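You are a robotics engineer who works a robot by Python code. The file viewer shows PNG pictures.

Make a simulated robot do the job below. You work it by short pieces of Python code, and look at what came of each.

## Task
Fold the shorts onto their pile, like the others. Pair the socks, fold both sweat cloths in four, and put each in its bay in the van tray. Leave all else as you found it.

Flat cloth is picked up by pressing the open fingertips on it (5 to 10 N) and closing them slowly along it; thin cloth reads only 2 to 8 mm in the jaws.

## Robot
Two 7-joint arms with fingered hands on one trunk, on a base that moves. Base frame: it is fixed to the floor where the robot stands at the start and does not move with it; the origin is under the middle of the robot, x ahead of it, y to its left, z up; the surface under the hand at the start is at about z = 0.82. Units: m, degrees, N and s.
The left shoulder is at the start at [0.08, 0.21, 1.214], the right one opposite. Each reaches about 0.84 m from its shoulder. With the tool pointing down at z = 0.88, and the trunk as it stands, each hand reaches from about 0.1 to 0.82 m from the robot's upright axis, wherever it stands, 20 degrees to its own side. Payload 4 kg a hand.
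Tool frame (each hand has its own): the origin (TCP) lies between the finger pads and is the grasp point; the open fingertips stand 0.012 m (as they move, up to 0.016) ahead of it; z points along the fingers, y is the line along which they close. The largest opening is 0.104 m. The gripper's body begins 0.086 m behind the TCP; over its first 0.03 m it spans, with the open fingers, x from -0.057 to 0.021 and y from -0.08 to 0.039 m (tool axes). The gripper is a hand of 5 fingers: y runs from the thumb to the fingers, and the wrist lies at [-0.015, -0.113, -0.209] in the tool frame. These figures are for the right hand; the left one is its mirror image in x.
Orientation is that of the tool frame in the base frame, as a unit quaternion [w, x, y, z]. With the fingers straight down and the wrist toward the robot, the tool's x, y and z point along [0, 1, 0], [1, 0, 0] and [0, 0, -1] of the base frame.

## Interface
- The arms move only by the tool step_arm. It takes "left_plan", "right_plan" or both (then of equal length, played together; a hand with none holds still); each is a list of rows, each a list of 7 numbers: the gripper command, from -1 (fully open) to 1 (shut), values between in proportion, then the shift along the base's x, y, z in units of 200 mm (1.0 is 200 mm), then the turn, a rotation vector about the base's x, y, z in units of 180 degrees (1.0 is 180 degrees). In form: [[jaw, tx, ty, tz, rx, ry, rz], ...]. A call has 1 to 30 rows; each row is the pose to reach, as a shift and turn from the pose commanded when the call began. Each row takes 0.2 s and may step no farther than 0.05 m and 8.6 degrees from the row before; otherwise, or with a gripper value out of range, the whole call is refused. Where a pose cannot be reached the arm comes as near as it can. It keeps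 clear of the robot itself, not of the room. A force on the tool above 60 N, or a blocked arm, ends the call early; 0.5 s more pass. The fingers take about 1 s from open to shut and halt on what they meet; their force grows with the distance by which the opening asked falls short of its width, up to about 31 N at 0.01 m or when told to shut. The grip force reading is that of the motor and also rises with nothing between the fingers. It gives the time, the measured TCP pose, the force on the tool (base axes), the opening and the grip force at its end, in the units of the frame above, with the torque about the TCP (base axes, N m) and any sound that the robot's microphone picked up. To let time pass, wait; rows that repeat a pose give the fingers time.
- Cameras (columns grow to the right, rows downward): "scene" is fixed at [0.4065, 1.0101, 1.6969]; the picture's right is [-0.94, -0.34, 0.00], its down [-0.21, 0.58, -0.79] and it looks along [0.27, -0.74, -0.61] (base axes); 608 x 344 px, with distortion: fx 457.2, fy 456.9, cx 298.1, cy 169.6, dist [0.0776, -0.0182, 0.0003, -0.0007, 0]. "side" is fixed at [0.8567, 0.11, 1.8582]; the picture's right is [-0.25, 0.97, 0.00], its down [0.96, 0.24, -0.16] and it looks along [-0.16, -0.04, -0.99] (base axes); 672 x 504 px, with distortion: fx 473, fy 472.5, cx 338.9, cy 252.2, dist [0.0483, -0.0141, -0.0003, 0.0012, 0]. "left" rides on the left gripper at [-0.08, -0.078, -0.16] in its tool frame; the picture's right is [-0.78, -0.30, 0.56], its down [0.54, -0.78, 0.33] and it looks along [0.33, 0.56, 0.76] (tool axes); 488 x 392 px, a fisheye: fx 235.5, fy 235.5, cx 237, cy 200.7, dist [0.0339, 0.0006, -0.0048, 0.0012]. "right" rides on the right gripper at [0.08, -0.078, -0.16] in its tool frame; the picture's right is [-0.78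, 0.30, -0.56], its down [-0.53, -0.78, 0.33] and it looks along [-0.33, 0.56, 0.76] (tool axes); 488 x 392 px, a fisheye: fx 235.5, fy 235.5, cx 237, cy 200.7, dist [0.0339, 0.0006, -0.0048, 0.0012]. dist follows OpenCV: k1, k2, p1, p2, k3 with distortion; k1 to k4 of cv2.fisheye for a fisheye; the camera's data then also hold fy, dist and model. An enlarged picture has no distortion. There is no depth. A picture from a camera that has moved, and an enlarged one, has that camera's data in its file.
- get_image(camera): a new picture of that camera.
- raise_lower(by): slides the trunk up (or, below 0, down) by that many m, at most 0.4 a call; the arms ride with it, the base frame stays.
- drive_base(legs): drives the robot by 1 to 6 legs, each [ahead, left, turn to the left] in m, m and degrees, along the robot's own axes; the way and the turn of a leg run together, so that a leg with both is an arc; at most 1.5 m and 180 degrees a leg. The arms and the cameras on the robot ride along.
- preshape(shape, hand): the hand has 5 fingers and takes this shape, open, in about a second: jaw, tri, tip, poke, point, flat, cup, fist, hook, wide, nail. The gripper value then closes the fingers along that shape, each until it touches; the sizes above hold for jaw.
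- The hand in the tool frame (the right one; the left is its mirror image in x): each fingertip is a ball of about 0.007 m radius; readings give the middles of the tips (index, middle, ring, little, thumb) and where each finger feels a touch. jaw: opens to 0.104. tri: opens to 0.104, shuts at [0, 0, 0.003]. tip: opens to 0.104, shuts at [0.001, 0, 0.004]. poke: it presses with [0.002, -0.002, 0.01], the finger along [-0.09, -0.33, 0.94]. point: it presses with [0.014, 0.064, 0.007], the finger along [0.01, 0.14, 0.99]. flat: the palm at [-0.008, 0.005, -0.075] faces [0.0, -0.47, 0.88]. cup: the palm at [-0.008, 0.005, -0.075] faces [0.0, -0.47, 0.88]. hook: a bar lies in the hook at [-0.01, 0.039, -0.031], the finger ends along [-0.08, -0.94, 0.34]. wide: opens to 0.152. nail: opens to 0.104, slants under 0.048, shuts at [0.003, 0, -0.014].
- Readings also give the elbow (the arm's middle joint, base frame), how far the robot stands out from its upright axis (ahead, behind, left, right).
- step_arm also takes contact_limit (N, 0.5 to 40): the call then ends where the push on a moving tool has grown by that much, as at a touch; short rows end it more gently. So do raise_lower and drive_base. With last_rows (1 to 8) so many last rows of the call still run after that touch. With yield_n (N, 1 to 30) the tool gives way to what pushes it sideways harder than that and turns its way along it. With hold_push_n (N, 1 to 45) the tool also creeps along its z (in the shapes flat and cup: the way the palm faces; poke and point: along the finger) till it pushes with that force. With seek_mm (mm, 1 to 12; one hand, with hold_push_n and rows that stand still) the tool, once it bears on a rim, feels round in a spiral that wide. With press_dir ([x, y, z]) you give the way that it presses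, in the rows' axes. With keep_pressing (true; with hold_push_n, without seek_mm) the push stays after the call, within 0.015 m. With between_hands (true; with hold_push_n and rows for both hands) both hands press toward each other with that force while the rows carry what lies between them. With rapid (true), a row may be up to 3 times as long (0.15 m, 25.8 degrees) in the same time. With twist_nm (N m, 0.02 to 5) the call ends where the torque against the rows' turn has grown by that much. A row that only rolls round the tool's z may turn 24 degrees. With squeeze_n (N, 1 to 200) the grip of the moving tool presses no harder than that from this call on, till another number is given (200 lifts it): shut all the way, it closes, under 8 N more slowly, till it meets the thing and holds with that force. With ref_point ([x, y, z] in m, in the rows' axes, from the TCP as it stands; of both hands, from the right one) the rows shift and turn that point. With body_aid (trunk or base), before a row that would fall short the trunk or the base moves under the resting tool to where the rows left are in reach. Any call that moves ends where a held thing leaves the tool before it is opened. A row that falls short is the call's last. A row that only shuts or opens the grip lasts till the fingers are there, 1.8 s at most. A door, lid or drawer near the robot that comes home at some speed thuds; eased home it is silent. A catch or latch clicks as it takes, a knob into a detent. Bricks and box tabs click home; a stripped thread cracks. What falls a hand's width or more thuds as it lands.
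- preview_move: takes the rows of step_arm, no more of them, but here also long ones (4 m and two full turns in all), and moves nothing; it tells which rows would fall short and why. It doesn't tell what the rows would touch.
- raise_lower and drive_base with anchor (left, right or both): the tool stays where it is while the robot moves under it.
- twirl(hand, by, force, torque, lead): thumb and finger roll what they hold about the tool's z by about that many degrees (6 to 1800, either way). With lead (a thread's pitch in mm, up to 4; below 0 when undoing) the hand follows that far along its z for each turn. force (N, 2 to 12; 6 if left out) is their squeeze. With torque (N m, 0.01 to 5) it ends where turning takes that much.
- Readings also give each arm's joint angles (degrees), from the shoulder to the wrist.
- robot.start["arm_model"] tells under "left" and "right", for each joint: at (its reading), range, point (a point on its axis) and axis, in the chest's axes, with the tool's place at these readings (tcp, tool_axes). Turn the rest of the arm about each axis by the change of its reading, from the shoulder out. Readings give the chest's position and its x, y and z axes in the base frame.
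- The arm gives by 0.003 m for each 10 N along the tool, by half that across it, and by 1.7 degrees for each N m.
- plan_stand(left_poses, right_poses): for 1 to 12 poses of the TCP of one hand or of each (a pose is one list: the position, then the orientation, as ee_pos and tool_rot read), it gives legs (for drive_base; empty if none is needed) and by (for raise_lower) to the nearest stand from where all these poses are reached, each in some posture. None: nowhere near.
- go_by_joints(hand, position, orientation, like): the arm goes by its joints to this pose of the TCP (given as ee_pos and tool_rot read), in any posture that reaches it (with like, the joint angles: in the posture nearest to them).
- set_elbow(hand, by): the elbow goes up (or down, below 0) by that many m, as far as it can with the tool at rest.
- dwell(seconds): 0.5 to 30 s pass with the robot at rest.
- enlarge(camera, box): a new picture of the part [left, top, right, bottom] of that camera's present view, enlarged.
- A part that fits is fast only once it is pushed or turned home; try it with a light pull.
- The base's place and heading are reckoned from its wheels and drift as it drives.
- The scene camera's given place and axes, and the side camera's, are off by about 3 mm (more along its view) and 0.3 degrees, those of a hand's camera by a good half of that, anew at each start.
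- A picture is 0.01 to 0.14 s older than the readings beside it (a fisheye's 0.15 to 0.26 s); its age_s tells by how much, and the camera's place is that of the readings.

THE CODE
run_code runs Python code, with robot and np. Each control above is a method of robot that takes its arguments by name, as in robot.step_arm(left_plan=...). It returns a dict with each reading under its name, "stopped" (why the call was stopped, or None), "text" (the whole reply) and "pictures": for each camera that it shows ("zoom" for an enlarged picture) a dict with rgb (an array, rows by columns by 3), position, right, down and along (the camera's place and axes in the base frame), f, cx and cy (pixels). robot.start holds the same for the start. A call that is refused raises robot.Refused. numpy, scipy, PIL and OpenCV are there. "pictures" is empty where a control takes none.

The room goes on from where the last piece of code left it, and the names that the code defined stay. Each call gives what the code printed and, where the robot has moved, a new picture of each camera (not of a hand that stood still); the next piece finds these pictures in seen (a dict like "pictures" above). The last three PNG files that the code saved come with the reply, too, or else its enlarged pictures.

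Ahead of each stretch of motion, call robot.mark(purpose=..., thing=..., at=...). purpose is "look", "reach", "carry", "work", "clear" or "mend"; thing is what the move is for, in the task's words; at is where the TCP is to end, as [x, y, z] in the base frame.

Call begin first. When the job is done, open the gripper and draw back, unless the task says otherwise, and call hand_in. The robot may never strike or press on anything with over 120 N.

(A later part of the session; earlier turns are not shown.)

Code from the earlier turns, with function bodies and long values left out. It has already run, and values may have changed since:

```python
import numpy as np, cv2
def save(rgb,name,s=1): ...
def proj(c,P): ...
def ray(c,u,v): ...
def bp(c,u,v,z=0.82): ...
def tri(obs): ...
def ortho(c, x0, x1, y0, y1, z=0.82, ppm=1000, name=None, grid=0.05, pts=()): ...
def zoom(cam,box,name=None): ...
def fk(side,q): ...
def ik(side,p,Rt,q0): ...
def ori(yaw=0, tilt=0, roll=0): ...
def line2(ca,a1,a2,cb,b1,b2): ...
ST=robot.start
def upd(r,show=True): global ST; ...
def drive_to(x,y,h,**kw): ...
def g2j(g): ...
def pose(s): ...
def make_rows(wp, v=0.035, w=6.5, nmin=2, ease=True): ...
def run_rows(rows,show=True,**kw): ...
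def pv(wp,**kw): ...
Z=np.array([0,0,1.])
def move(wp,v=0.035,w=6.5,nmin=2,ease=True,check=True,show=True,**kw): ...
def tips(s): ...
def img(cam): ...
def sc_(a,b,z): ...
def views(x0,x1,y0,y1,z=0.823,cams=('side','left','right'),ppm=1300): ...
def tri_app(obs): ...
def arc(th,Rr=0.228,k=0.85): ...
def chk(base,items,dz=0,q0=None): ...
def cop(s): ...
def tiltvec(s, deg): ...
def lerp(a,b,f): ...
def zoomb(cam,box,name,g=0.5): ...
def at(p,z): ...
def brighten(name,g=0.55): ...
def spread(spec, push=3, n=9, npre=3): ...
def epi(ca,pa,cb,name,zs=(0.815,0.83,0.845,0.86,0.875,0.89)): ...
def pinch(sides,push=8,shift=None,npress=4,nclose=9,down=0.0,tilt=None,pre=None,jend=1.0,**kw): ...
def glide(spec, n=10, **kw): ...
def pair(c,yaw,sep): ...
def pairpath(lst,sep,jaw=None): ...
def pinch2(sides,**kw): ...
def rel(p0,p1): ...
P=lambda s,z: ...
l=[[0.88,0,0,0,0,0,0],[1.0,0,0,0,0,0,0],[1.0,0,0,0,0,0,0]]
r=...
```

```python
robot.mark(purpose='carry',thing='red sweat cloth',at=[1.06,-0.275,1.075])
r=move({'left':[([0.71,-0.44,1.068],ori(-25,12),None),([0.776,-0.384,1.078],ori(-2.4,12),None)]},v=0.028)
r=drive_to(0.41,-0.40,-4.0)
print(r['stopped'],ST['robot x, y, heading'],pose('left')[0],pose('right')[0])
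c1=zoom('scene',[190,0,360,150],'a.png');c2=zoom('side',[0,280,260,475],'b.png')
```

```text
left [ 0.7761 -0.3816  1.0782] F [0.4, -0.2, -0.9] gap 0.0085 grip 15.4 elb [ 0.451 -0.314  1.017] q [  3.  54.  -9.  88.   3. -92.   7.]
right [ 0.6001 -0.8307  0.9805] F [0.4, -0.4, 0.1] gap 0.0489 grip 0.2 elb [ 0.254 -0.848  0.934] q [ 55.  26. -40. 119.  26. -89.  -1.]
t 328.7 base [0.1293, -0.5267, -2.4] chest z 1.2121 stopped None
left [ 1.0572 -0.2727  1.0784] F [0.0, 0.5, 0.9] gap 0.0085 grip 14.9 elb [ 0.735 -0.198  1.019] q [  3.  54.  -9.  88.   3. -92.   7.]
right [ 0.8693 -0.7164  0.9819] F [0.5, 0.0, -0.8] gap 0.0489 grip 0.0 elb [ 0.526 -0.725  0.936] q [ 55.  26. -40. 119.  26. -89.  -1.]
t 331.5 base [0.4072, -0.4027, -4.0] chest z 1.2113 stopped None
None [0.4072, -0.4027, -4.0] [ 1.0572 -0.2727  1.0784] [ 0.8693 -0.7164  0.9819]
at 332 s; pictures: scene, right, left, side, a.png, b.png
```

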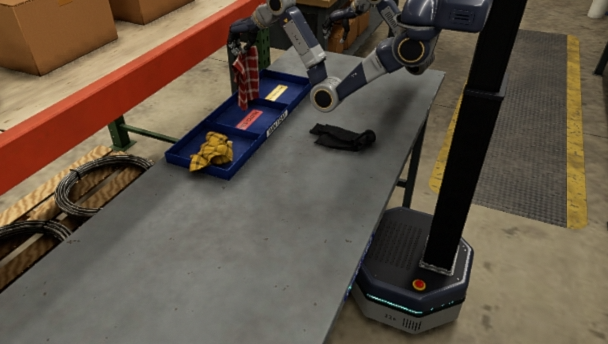

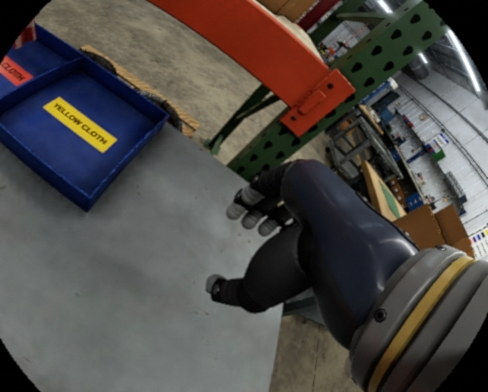

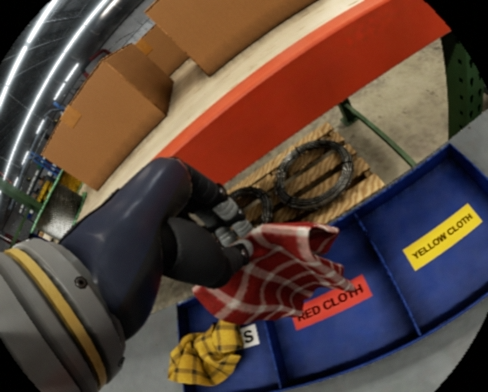

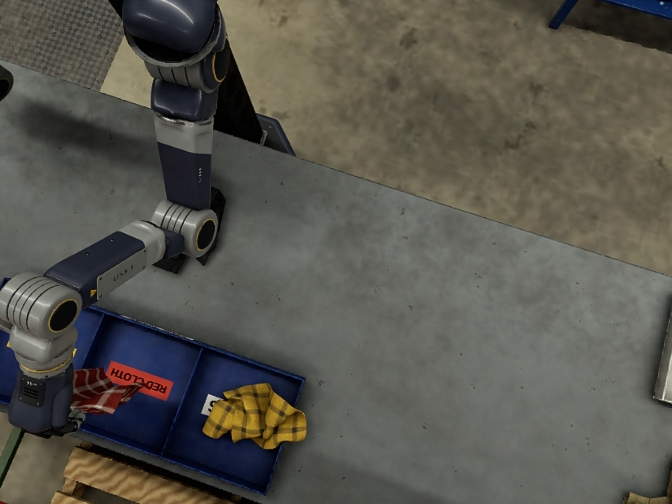

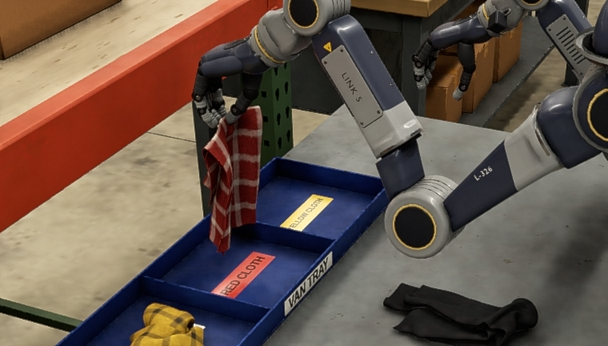

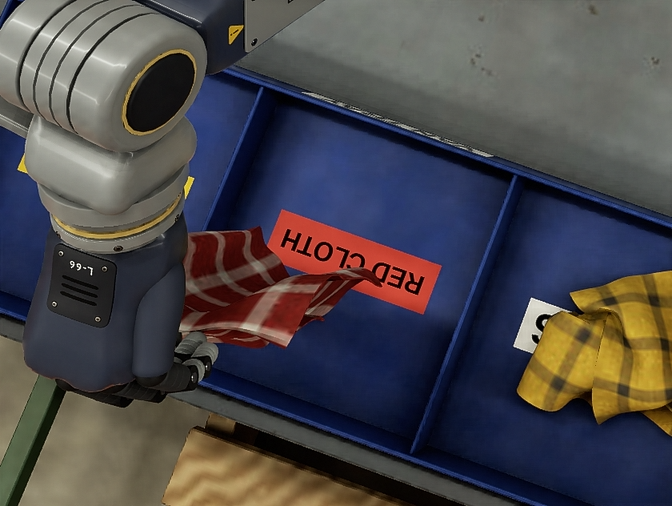

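```python
print(tri([(c1,256,222),(c2,262,228)]));print(tri([(c1,220,255),(c2,385,285)]));print(tri([(c1,207,188),(c2,325,320)]));print(tri([(c1,205,148),(c2,290,345)]))
print(tips('left'))
views(0.88,1.26,-0.62,0.12,0.851,['side','left'],1400)
```

```text
(array([ 1.04875629, -0.31917012,  0.88952533]), [0.006566985297144617, 0.006566985297144636])
(array([ 1.06529826, -0.21878357,  0.88232818]), [0.004292271345463884, 0.004292271345463627])
(array([ 1.07350307, -0.21319806,  0.99384835]), [0.004154459306219307, 0.0041544593062194345])
(array([ 1.07308675, -0.20767873,  1.05765639]), [0.0006368640912839569, 0.0006368640912839615])
[[ 1.06689807 -0.27978322  1.07821179]
 [ 1.06767249 -0.26229698  1.07774122]
 [ 1.06621621 -0.24475167  1.07864195]
 [ 1.0667774  -0.23150046  1.09240932]
 [ 1.05245865 -0.27257762  1.07760966]]
at 334 s; pictures: o1.png, o2.png
```

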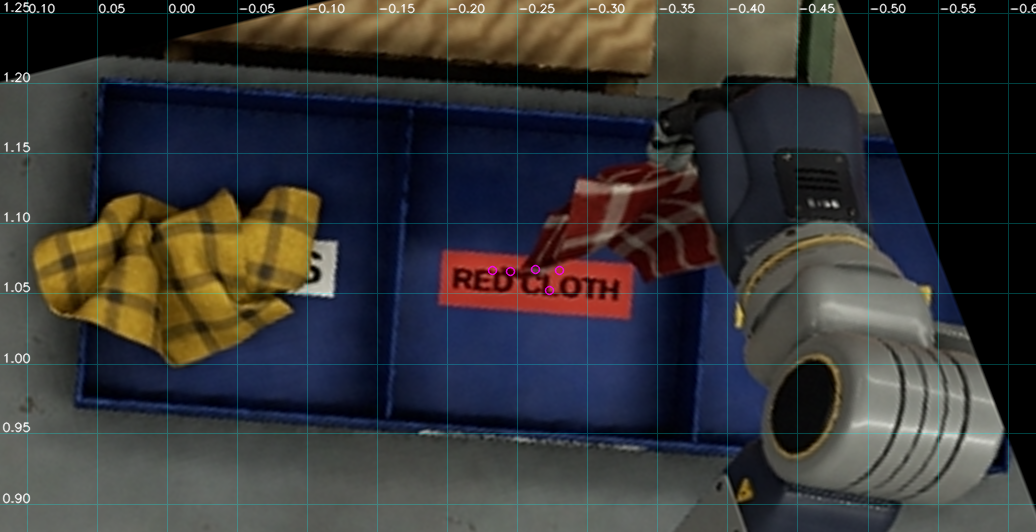

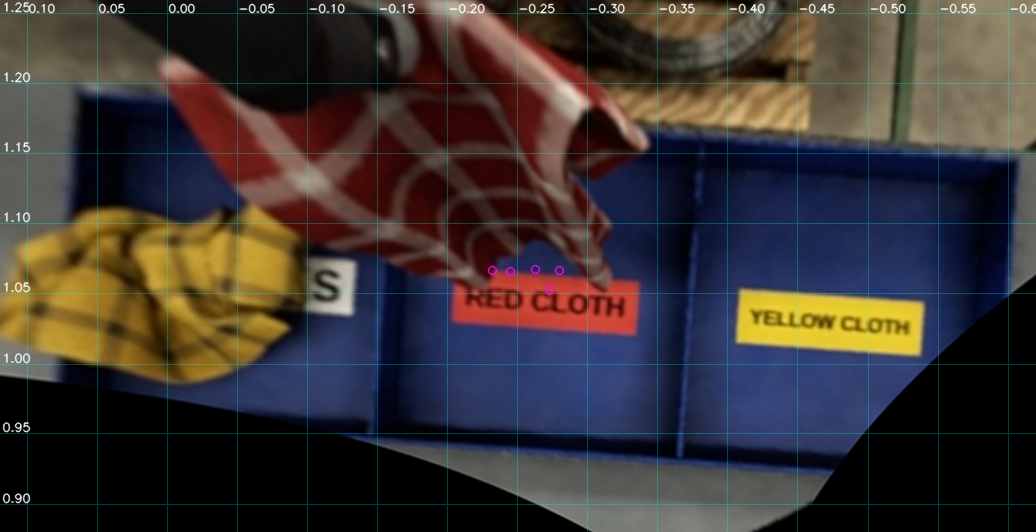

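```python
B=lambda x,z,y0=-0.271:[x,y0-0.075*(x-1.055),z]
robot.mark(purpose='carry',thing='red sweat cloth',at=B(1.09,0.96))
r=move({'left':[(B(1.11,1.055),ori(-4.3,14),None),(B(1.138,1.022),ori(-4.3,16),None),(B(1.118,0.995),ori(-4.3,16),None),(B(1.092,0.96),ori(-4.3,16),None)]},v=0.012)
c1=zoom('scene',[205,45,305,135],'a.png');c2=zoom('side',[50,310,210,450],'b.png')
```

```text
left [ 1.0919 -0.2748  0.9603] F [0.8, -0.1, -0.5] gap 0.0085 grip 14.5 elb [ 0.677 -0.196  0.964] q [  4.  39. -10.  81.   1. -66.   7.]
right [ 0.8695 -0.7165  0.9818] F [0.7, -0.2, 0.8] gap 0.0489 grip 0.0 elb [ 0.526 -0.725  0.936] q [ 55.  26. -40. 119.  26. -89.  -1.]
t 338.0 base [0.4072, -0.4027, -4.0] chest z 1.2113 stopped None
at 338 s; pictures: scene, left, side, a.png, b.png
```

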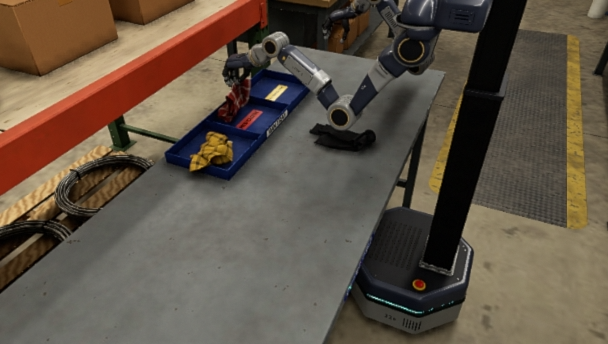

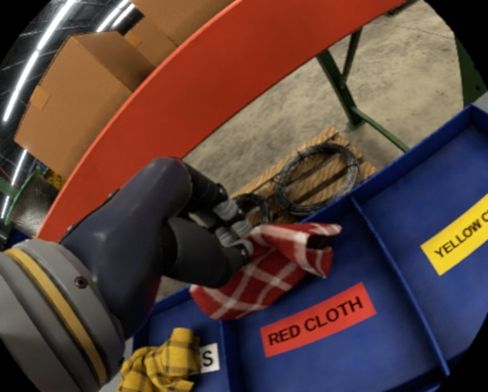

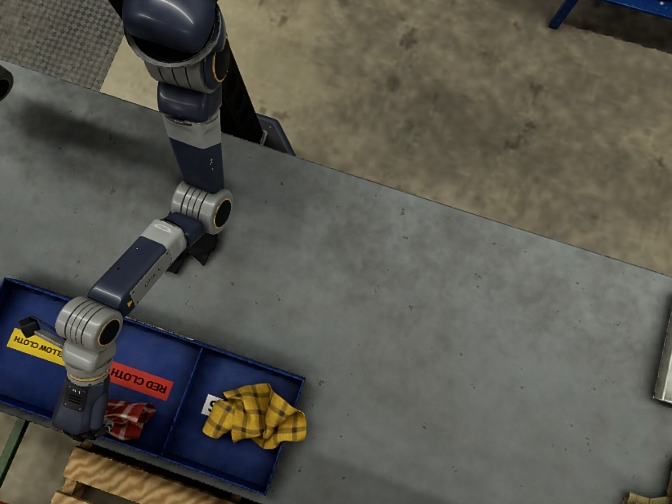

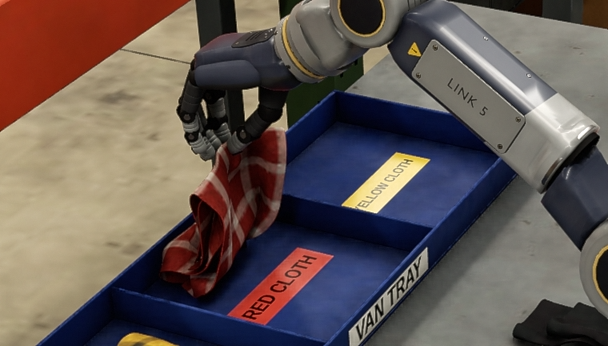

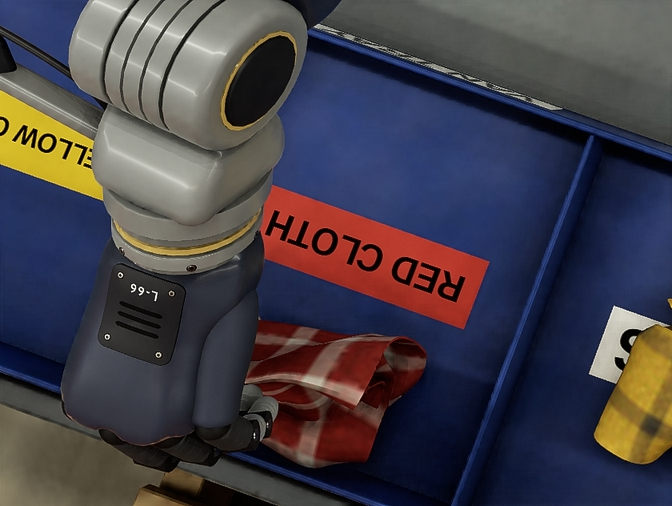

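```python
c1=zoom('scene',[212,78,262,128],'a.png');c2=zoomb('side',[95,385,175,450],'b.png');c3=zoomb('right',[0,0,140,120],'c.png')
```

```text
at 338 s; pictures: a.png, b.png, c.png
```

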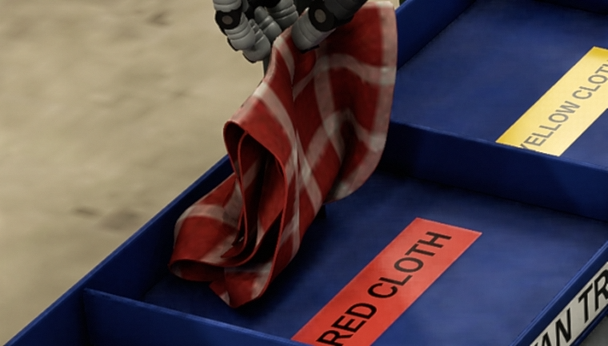

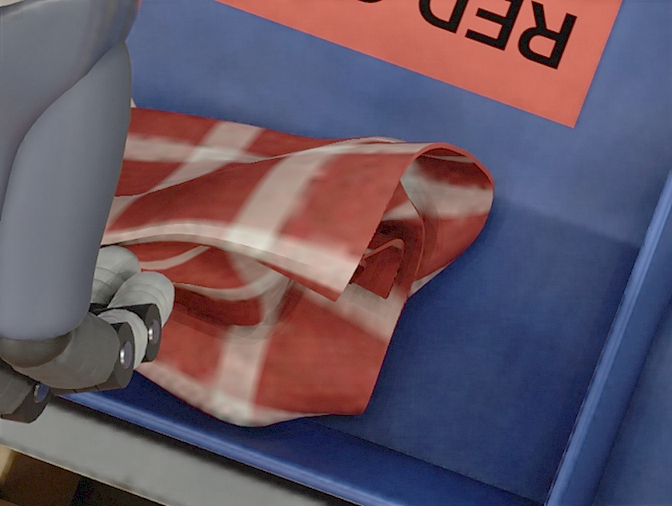

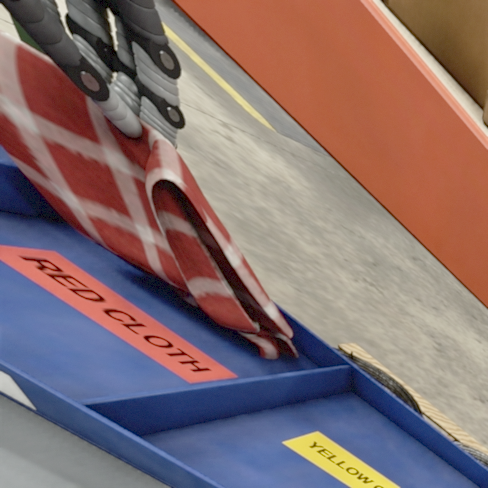

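```python
robot.mark(purpose='carry',thing='red sweat cloth',at=B(1.11,0.915))
r=move({'left':[(B(1.10,0.938),ori(-4.3,18),None),(B(1.11,0.915),ori(-4.3,20),None)]},v=0.009)
c1=zoom('scene',[212,78,272,135],'a.png');c2=zoomb('side',[70,350,190,450],'b.png');c3=zoomb('right',[0,10,140,130],'c.png')
```

```text
left [ 1.1091 -0.2745  0.9144] F [-0.3, -0.3, 0.0] gap 0.0085 grip 15.2 elb [ 0.658 -0.196  0.954] q [  4.  35. -10.  75.  -0. -53.   7.]
right [ 0.8694 -0.7165  0.9818] F [0.5, 1.0, 0.8] gap 0.0489 grip 0.0 elb [ 0.526 -0.725  0.936] q [ 55.  26. -40. 119.  26. -89.  -1.]
t 340.2 base [0.4072, -0.4027, -4.0] chest z 1.2113 stopped None
at 340 s; pictures: scene, left, side, a.png, b.png, c.png
```

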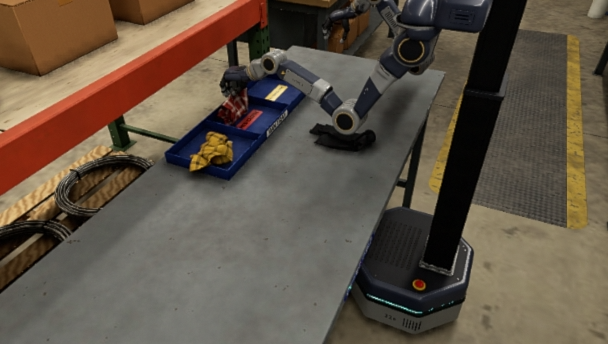

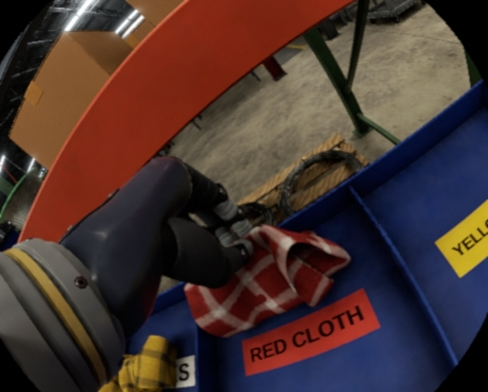

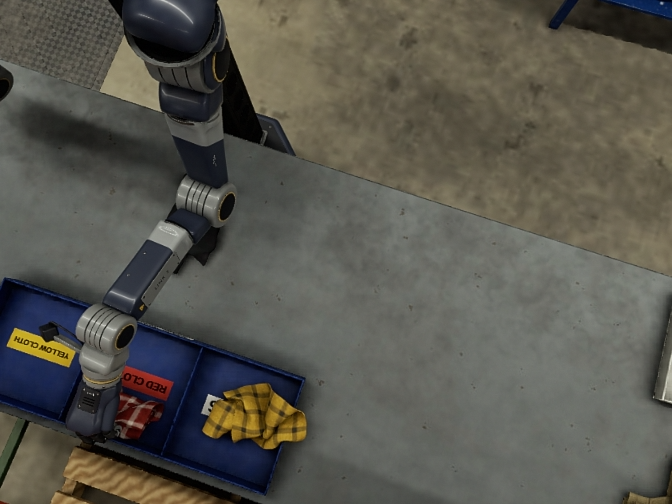

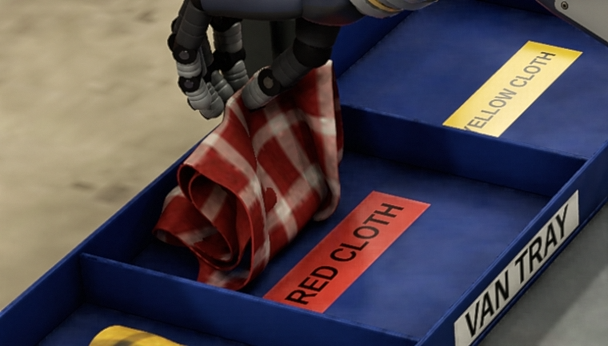

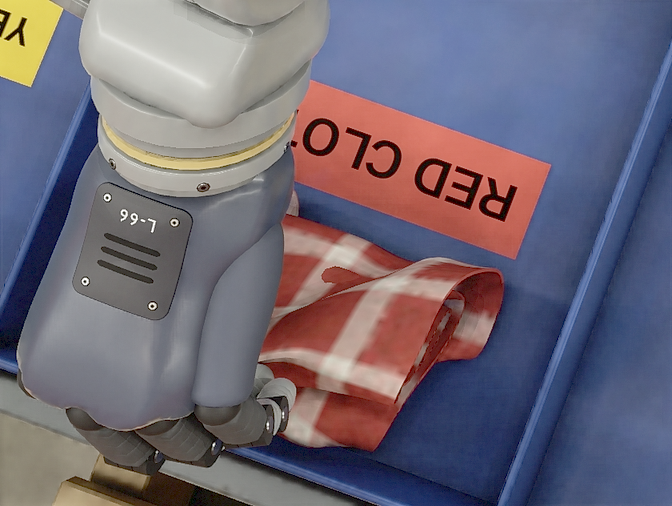

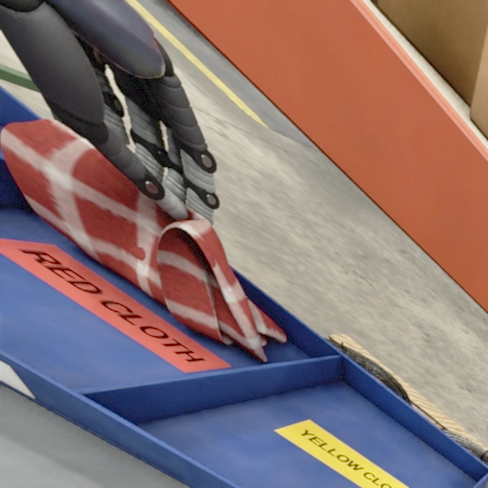

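```python
robot.mark(purpose='mend',thing='red sweat cloth',at=B(1.132,0.962))
r=move({'left':[(B(1.115,0.945),ori(-4.3,27,6),None),(B(1.132,0.962),ori(-4.3,33,12),None)]},v=0.01,w=3)
c1=zoom('scene',[205,72,265,135],'a.png');c2=zoomb('side',[70,350,190,450],'b.png');c3=zoomb('right',[0,0,140,120],'c.png')
```

```text
left [ 1.1323 -0.2767  0.9632] F [1.0, 0.9, -0.7] gap 0.0085 grip 15.0 elb [ 0.657 -0.21   0.955] q [ -1.  35. -11.  76. -24. -45.  20.]
right [ 0.8693 -0.7165  0.9818] F [1.0, -0.2, 0.2] gap 0.0489 grip 0.0 elb [ 0.526 -0.725  0.936] q [ 55.  26. -40. 119.  26. -89.  -1.]
t 342.4 base [0.4072, -0.4027, -4.0] chest z 1.2113 stopped None
at 343 s; pictures: scene, left, side, a.png, b.png, c.png
```

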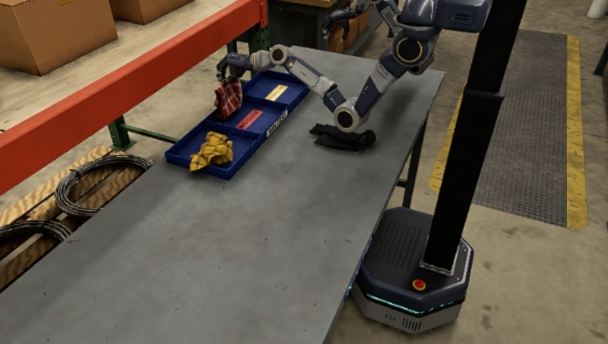

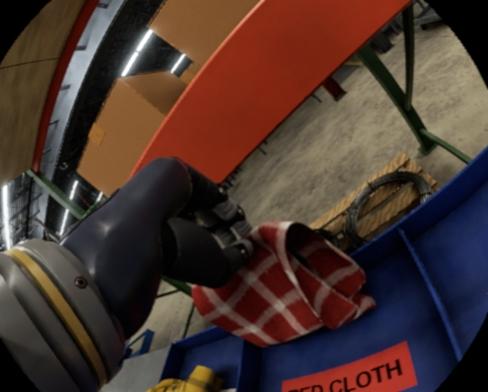

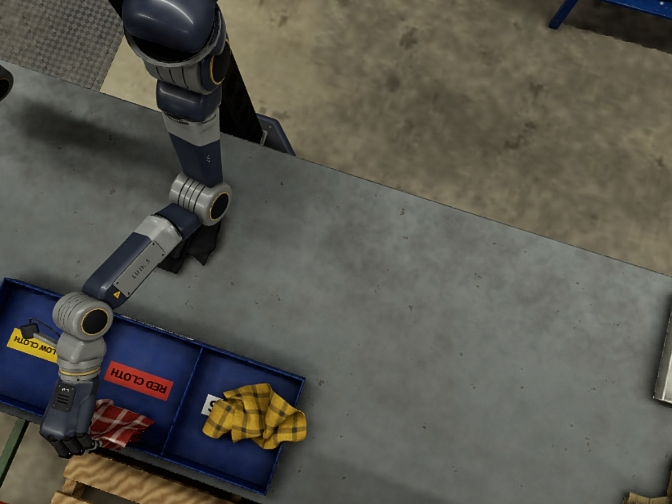

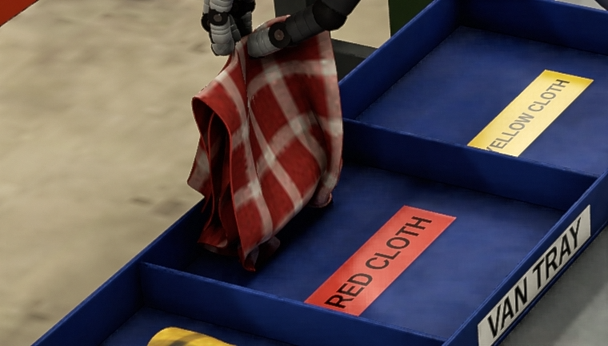

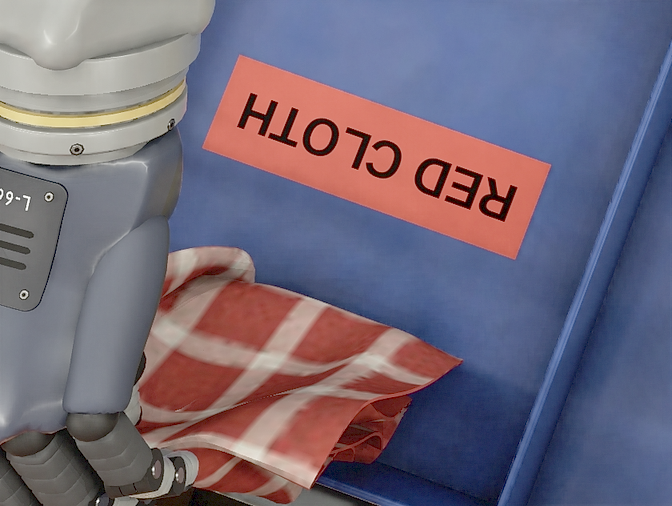

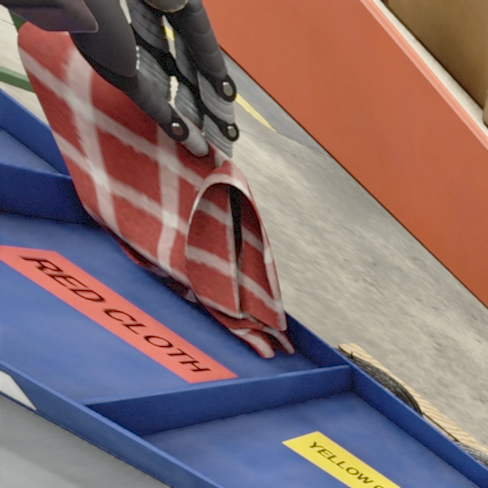

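```python
robot.mark(purpose='carry',thing='red sweat cloth',at=B(1.05,0.862))
r=move({'left':[(B(1.115,0.932),ori(-4.3,33,12),None),(B(1.085,0.895),ori(-4.3,31,9),None),(B(1.05,0.862),ori(-4.3,27,5),None)]},v=0.011,w=3)
c1=zoom('scene',[212,85,282,140],'a.png');c2=zoomb('side',[70,330,200,450],'b.png');c3=zoomb('right',[0,10,140,130],'c.png')
```

```text
left [ 1.0501 -0.2706  0.8621] F [-0.3, -0.1, 0.5] gap 0.0085 grip 14.7 elb [ 0.569 -0.196  0.92 ] q [  3.  17. -11.  85. -15. -40.  15.]
right [ 0.8695 -0.7166  0.9817] F [0.1, -0.7, -0.9] gap 0.0489 grip 0.1 elb [ 0.526 -0.725  0.936] q [ 55.  26. -40. 119.  26. -89.  -1.]
t 345.9 base [0.4072, -0.4027, -4.0] chest z 1.2113 stopped None
at 346 s; pictures: scene, left, side, a.png, b.png, c.png
```

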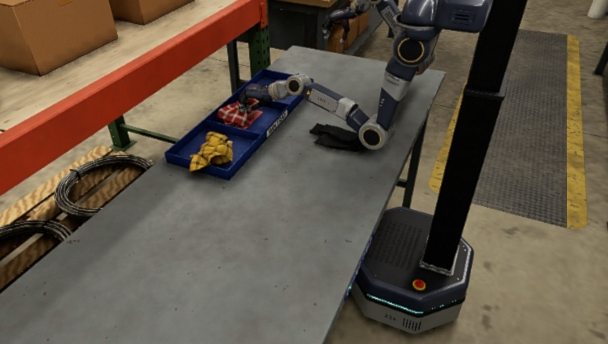

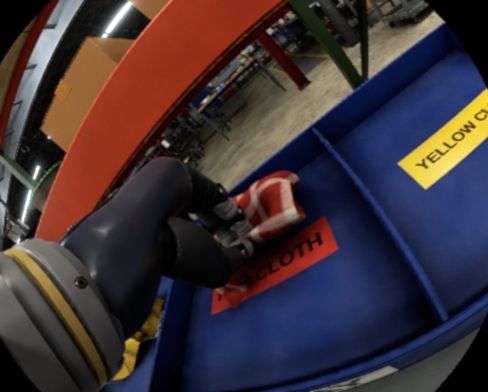

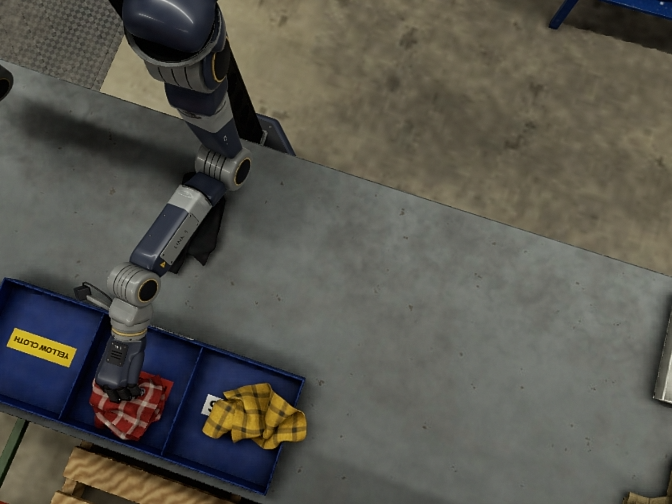

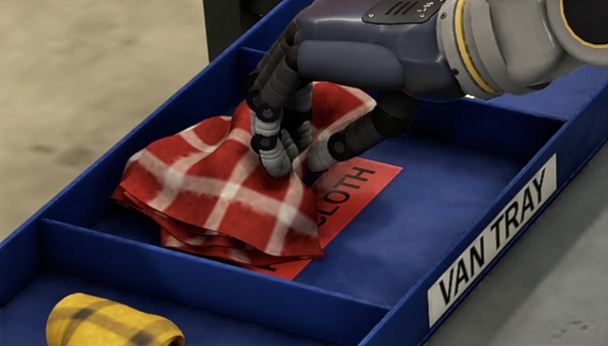

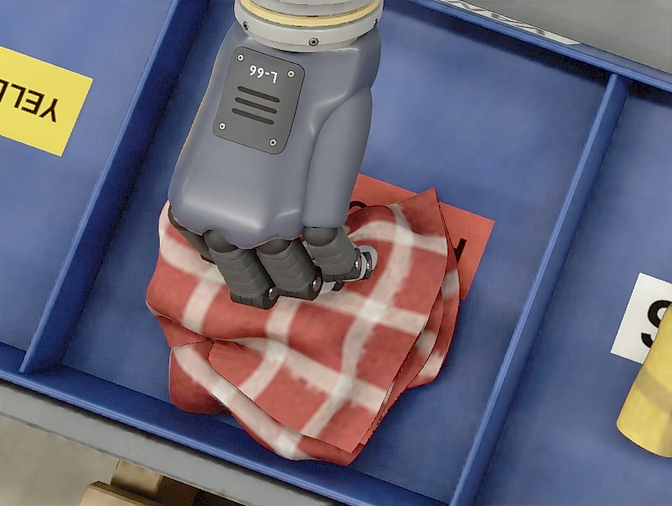

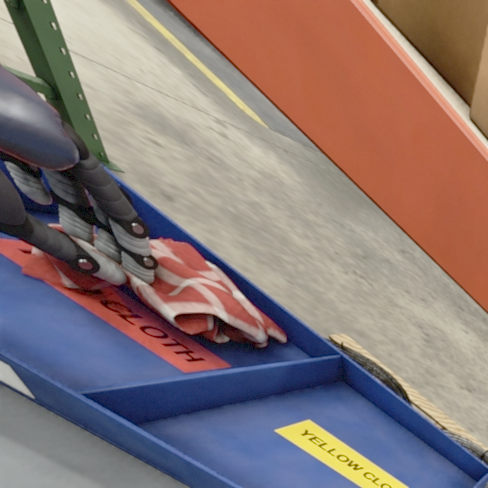

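```python
d=np.array([np.cos(np.radians(70)),np.sin(np.radians(70)),0]);P0=np.array([0.835,0.09,0])
Q=lambda s,z:P0+d*s+Z*z
wp1={'left':[([1.05,-0.268,0.93],ori(-4,22,3),None),([1.04,-0.25,1.04],ori(2,18),None),([0.95,-0.12,1.075],ori(35,20),None),(Q(-0.03,1.05),ori(66,24),None),(Q(-0.005,1.018),ori(70,22),None)]}
print(pv(wp1))
print(robot.start['arm_model']['left'].keys());print([j['range'] for j in robot.start['arm_model']['left']['joints']] if 'joints' in robot.start['arm_model']['left'] else robot.start['arm_model']['left'])
```

```text
20 rows
{'stopped': None, 'text': 'every row is in reach\nleft fingertips at the last pose, as now bent (base frame): [[0.843, 0.093, 1.019], [0.827, 0.099, 1.019], [0.81, 0.102, 1.019], [0.795, 0.104, 1.032], [0.832, 0.081, 1.016]]', 'every row is in reach': '', 'left fingertips at the last pose, as now bent (base frame)': [[0.843, 0.093, 1.019], [0.827, 0.099, 1.019], [0.81, 0.102, 1.019], [0.795, 0.104, 1.032], [0.832, 0.081, 1.016]]}
None
dict_keys(['at', 'range', 'point', 'axis', 'slides', 'tcp', 'tool_axes'])
{'at': [5.4, 35.1, 0.29, 116.24, 3.66, -114.35, -3.06], 'range': [[-107.0, 107.0], [-66.0, 124.0], [-147.0, 147.0], [2.0, 147.0], [-164.0, 164.0], [-115.0, 115.0], [-172.0, 172.0]], 'point': [[0.0768, 0.2099, 0.0703], [0.077, 0.2099, 0.0003], [0.1287, 0.2148, -0.0732], [0.2331, 0.2245, -0.2562], [0.2612, 0.2276, -0.1623], [0.358, 0.2377, 0.0169], [0.4004, 0.2376, -0.0388]], 'axis': [[-0.0025, -0.0001, 1.0], [0.094, -0.9956, 0.0002], [-0.5745, -0.0541, 0.8167], [0.0981, -0.9952, 0.0031], [-0.4748, -0.0495, -0.8787], [0.0421, -0.9986, 0.0335], [-0.6051, 0.0012, 0.7961]], 'slides': [False, False, False, False, False, False, False], 'tcp': [0.4724, 0.2224, -0.1918], 'tool_axes': [[0.0004, 1.0, -0.0012], [1.0, -0.0004, 0.0042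], [0.0042, -0.0012, -1.0]]}
at 346 s; pictures: scene, side
```

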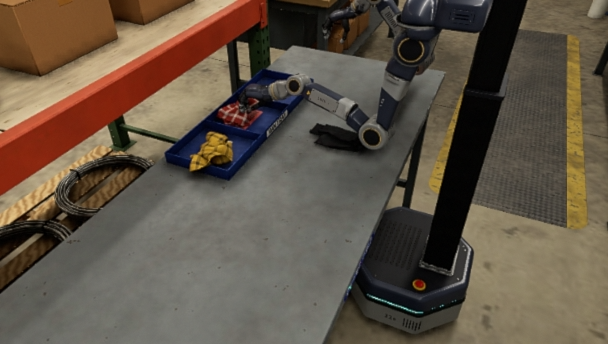

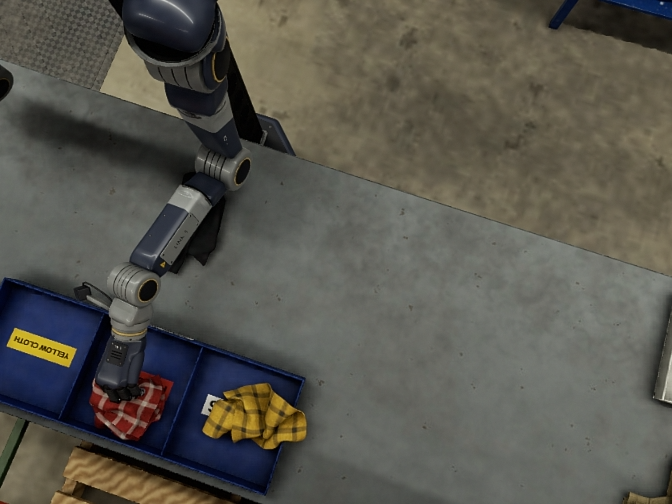

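```python
robot.mark(purpose='mend',thing='red sweat cloth',at=Q(-0.02,1.035).round(3).tolist())
wp1={'left':[([1.05,-0.268,0.93],ori(-4,22,3),None),([1.04,-0.25,1.04],ori(2,18),None),([0.95,-0.12,1.078],ori(35,19),None),(Q(-0.06,1.06),ori(64,20),None),(Q(-0.02,1.035),ori(70,16),None)]}
r=move(wp1,v=0.032)
c1=zoom('scene',[215,70,345,200],'a.png');c2=zoom('side',[240,200,400,340],'b.png')
```

```text
left [0.8293 0.0721 1.0363] F [0.1, -0.6, -0.6] gap 0.0086 grip 14.7 elb [ 0.629 -0.15   0.946] q [  26.   30.    4.  117.  -36. -100.   22.]
right [ 0.8693 -0.716   0.9819] F [1.1, -0.1, -0.7] gap 0.0489 grip 0.0 elb [ 0.526 -0.725  0.936] q [ 55.  26. -40. 119.  26. -89.  -1.]
t 351.0 base [0.4072, -0.4027, -4.0] chest z 1.2104 stopped None
at 351 s; pictures: scene, left, side, a.png, b.png
```

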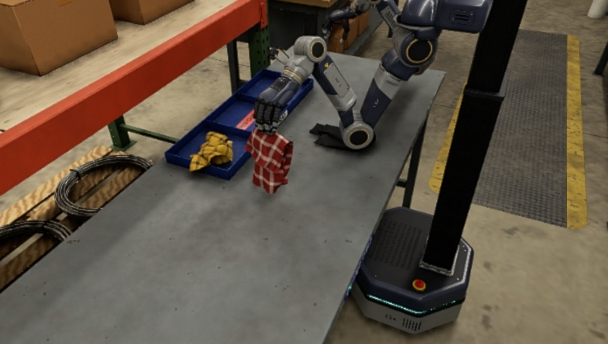

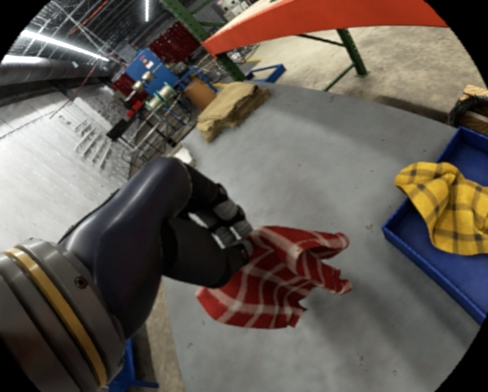

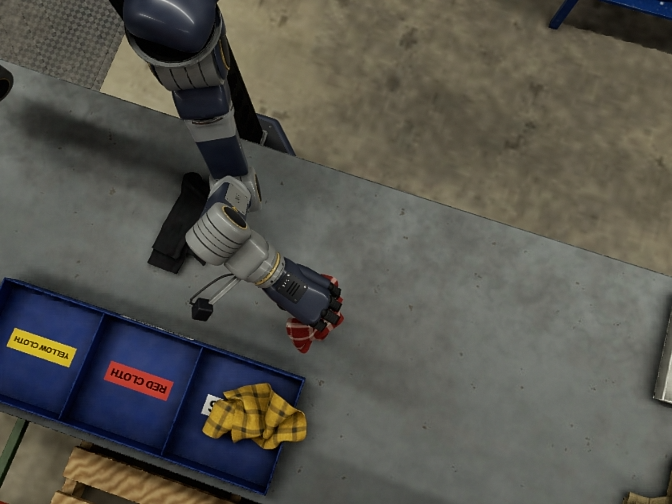

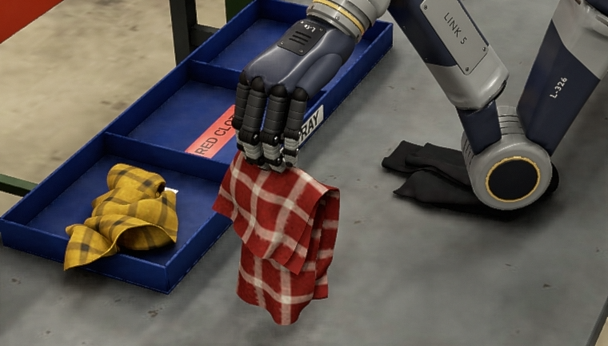

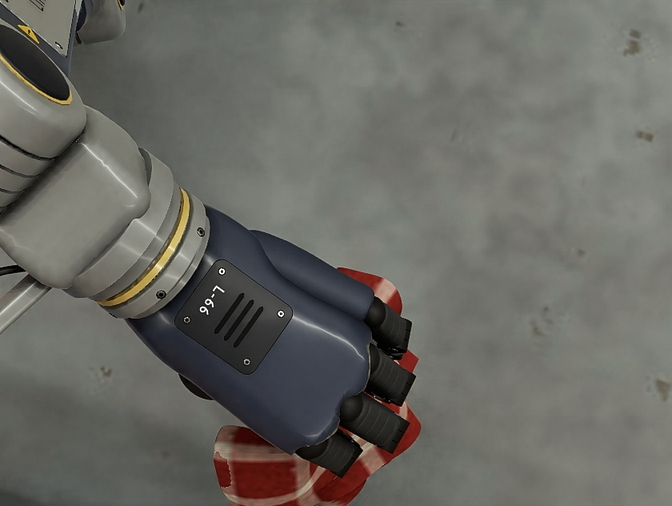

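```python
robot.mark(purpose='mend',thing='red sweat cloth',at=Q(0.205,0.94).round(3).tolist())
r=move({'left':[(Q(0.005,1.008),ori(70,16),None),(Q(0.06,0.975),ori(70,20,3),None),(Q(0.14,0.948),ori(70,28,7),None),(Q(0.205,0.938),ori(70,36,10),None)]},v=0.018,w=4)
c1=zoom('scene',[205,130,315,240],'a.png');c2=zoom('side',[260,240,420,380],'b.png')
```

```text
left [0.9036 0.2802 0.9365] F [0.5, 0.1, -0.1] gap 0.0086 grip 14.9 elb [ 0.627 -0.106  0.951] q [ 40.  34.   3.  69. -56. -49.  47.]
right [ 0.8702 -0.7164  0.9792] F [-1.0, 0.5, 0.1] gap 0.0489 grip 0.1 elb [ 0.528 -0.726  0.934] q [ 55.  26. -40. 119.  26. -89.  -1.]
t 355.7 base [0.4072, -0.4027, -4.0] chest z 1.211 stopped None
at 356 s; pictures: scene, left, side, a.png, b.png
```

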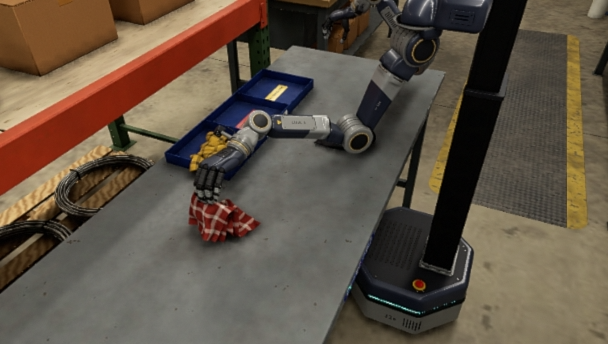

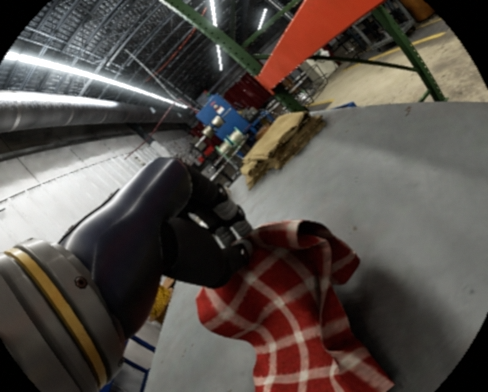

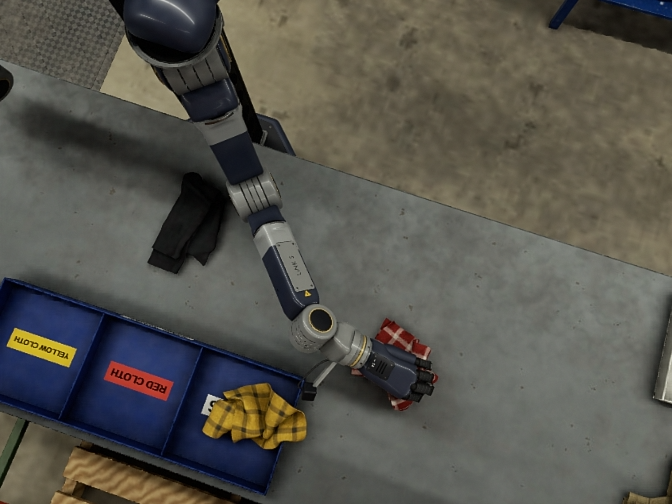

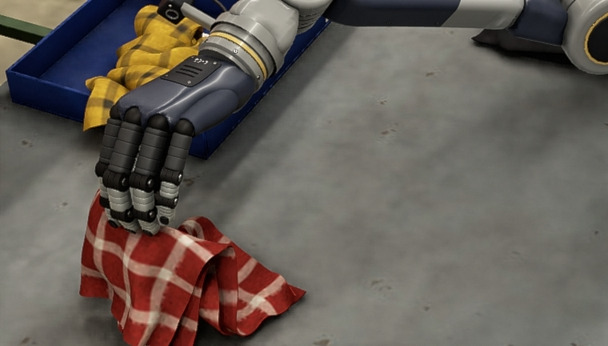

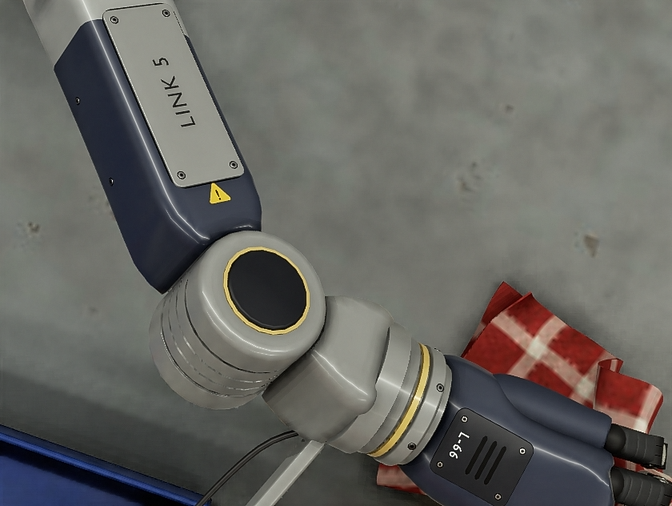

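```python
robot.mark(purpose='mend',thing='red sweat cloth',at=Q(0.15,0.85).round(3).tolist())
r=move({'left':[(Q(0.203,0.922),ori(70,36,10),None),(Q(0.175,0.895),ori(70,30,7),None),(Q(0.152,0.868),ori(70,20,3),None),(Q(0.148,0.85),ori(70,10,0),None)]},v=0.011,w=4)
c1=zoom('scene',[185,170,285,250],'a.png');c2=zoom('side',[300,280,460,430],'b.png')
```

```text
left [0.8841 0.2318 0.8501] F [0.4, 0.3, -0.4] gap 0.0087 grip 14.6 elb [ 0.625 -0.114  0.95 ] q [ 41.  33.   9.  70. -25. -60.  27.]
right [ 0.8702 -0.7164  0.9792] F [-0.1, 0.2, 0.9] gap 0.0489 grip 0.0 elb [ 0.528 -0.726  0.934] q [ 55.  26. -40. 119.  26. -89.  -1.]
t 358.8 base [0.4072, -0.4027, -4.0] chest z 1.2111 stopped None
at 359 s; pictures: scene, left, side, a.png, b.png
```

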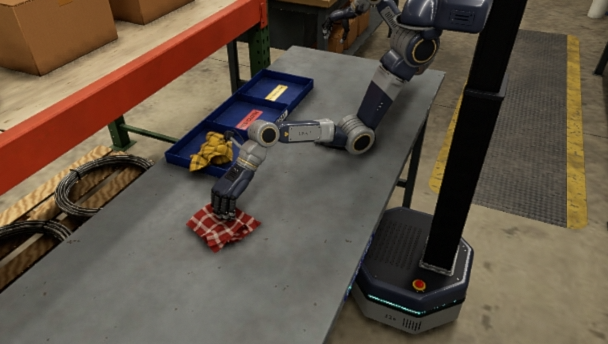

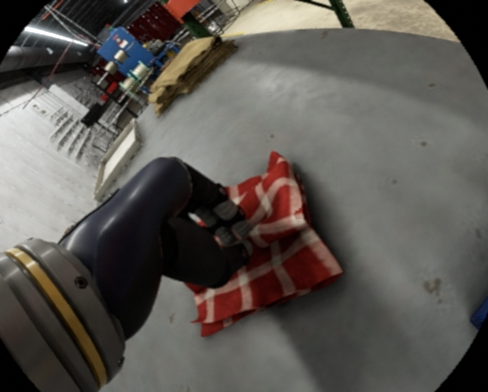

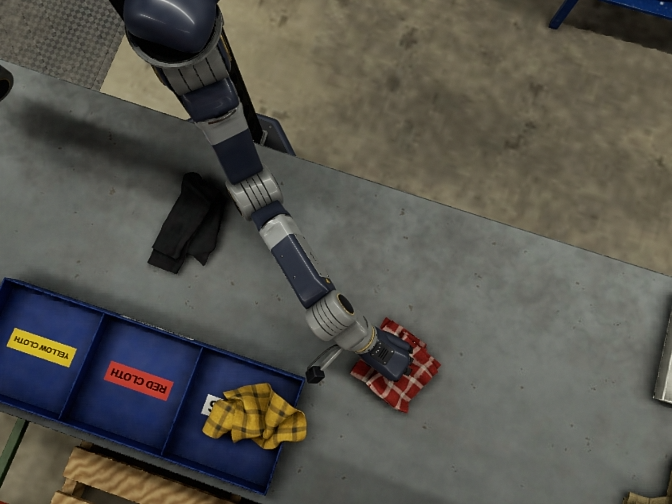

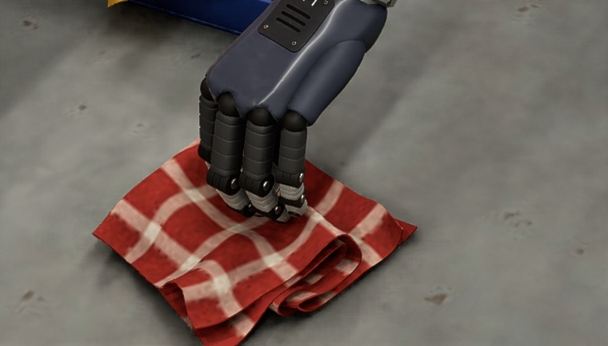

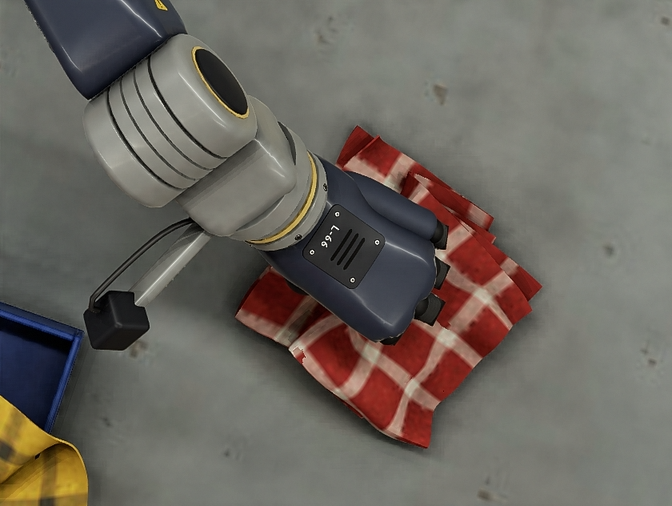

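```python
robot.mark(purpose='mend',thing='red sweat cloth',at=Q(0.26,0.842).round(3).tolist())
r=move({'left':[(Q(0.20,0.85),ori(70,15,0),None),(Q(0.262,0.843),ori(70,18,0),None)]},v=0.011,w=4)
c1=zoom('scene',[165,180,275,275],'a.png');c2=zoom('side',[320,290,500,450],'b.png')
```

```text
left [0.9258 0.336  0.8445] F [0.0, 0.7, -0.4] gap 0.0087 grip 14.9 elb [ 0.657 -0.054  0.999] q [ 48.  49.   8.  39. -34. -38.  35.]
right [ 0.8701 -0.7163  0.9792] F [-0.2, -0.2, 0.4] gap 0.0489 grip 0.0 elb [ 0.528 -0.726  0.934] q [ 55.  26. -40. 119.  26. -89.  -1.]
t 361.7 base [0.4072, -0.4027, -4.0] chest z 1.2111 stopped None
at 362 s; pictures: scene, left, side, a.png, b.png
```

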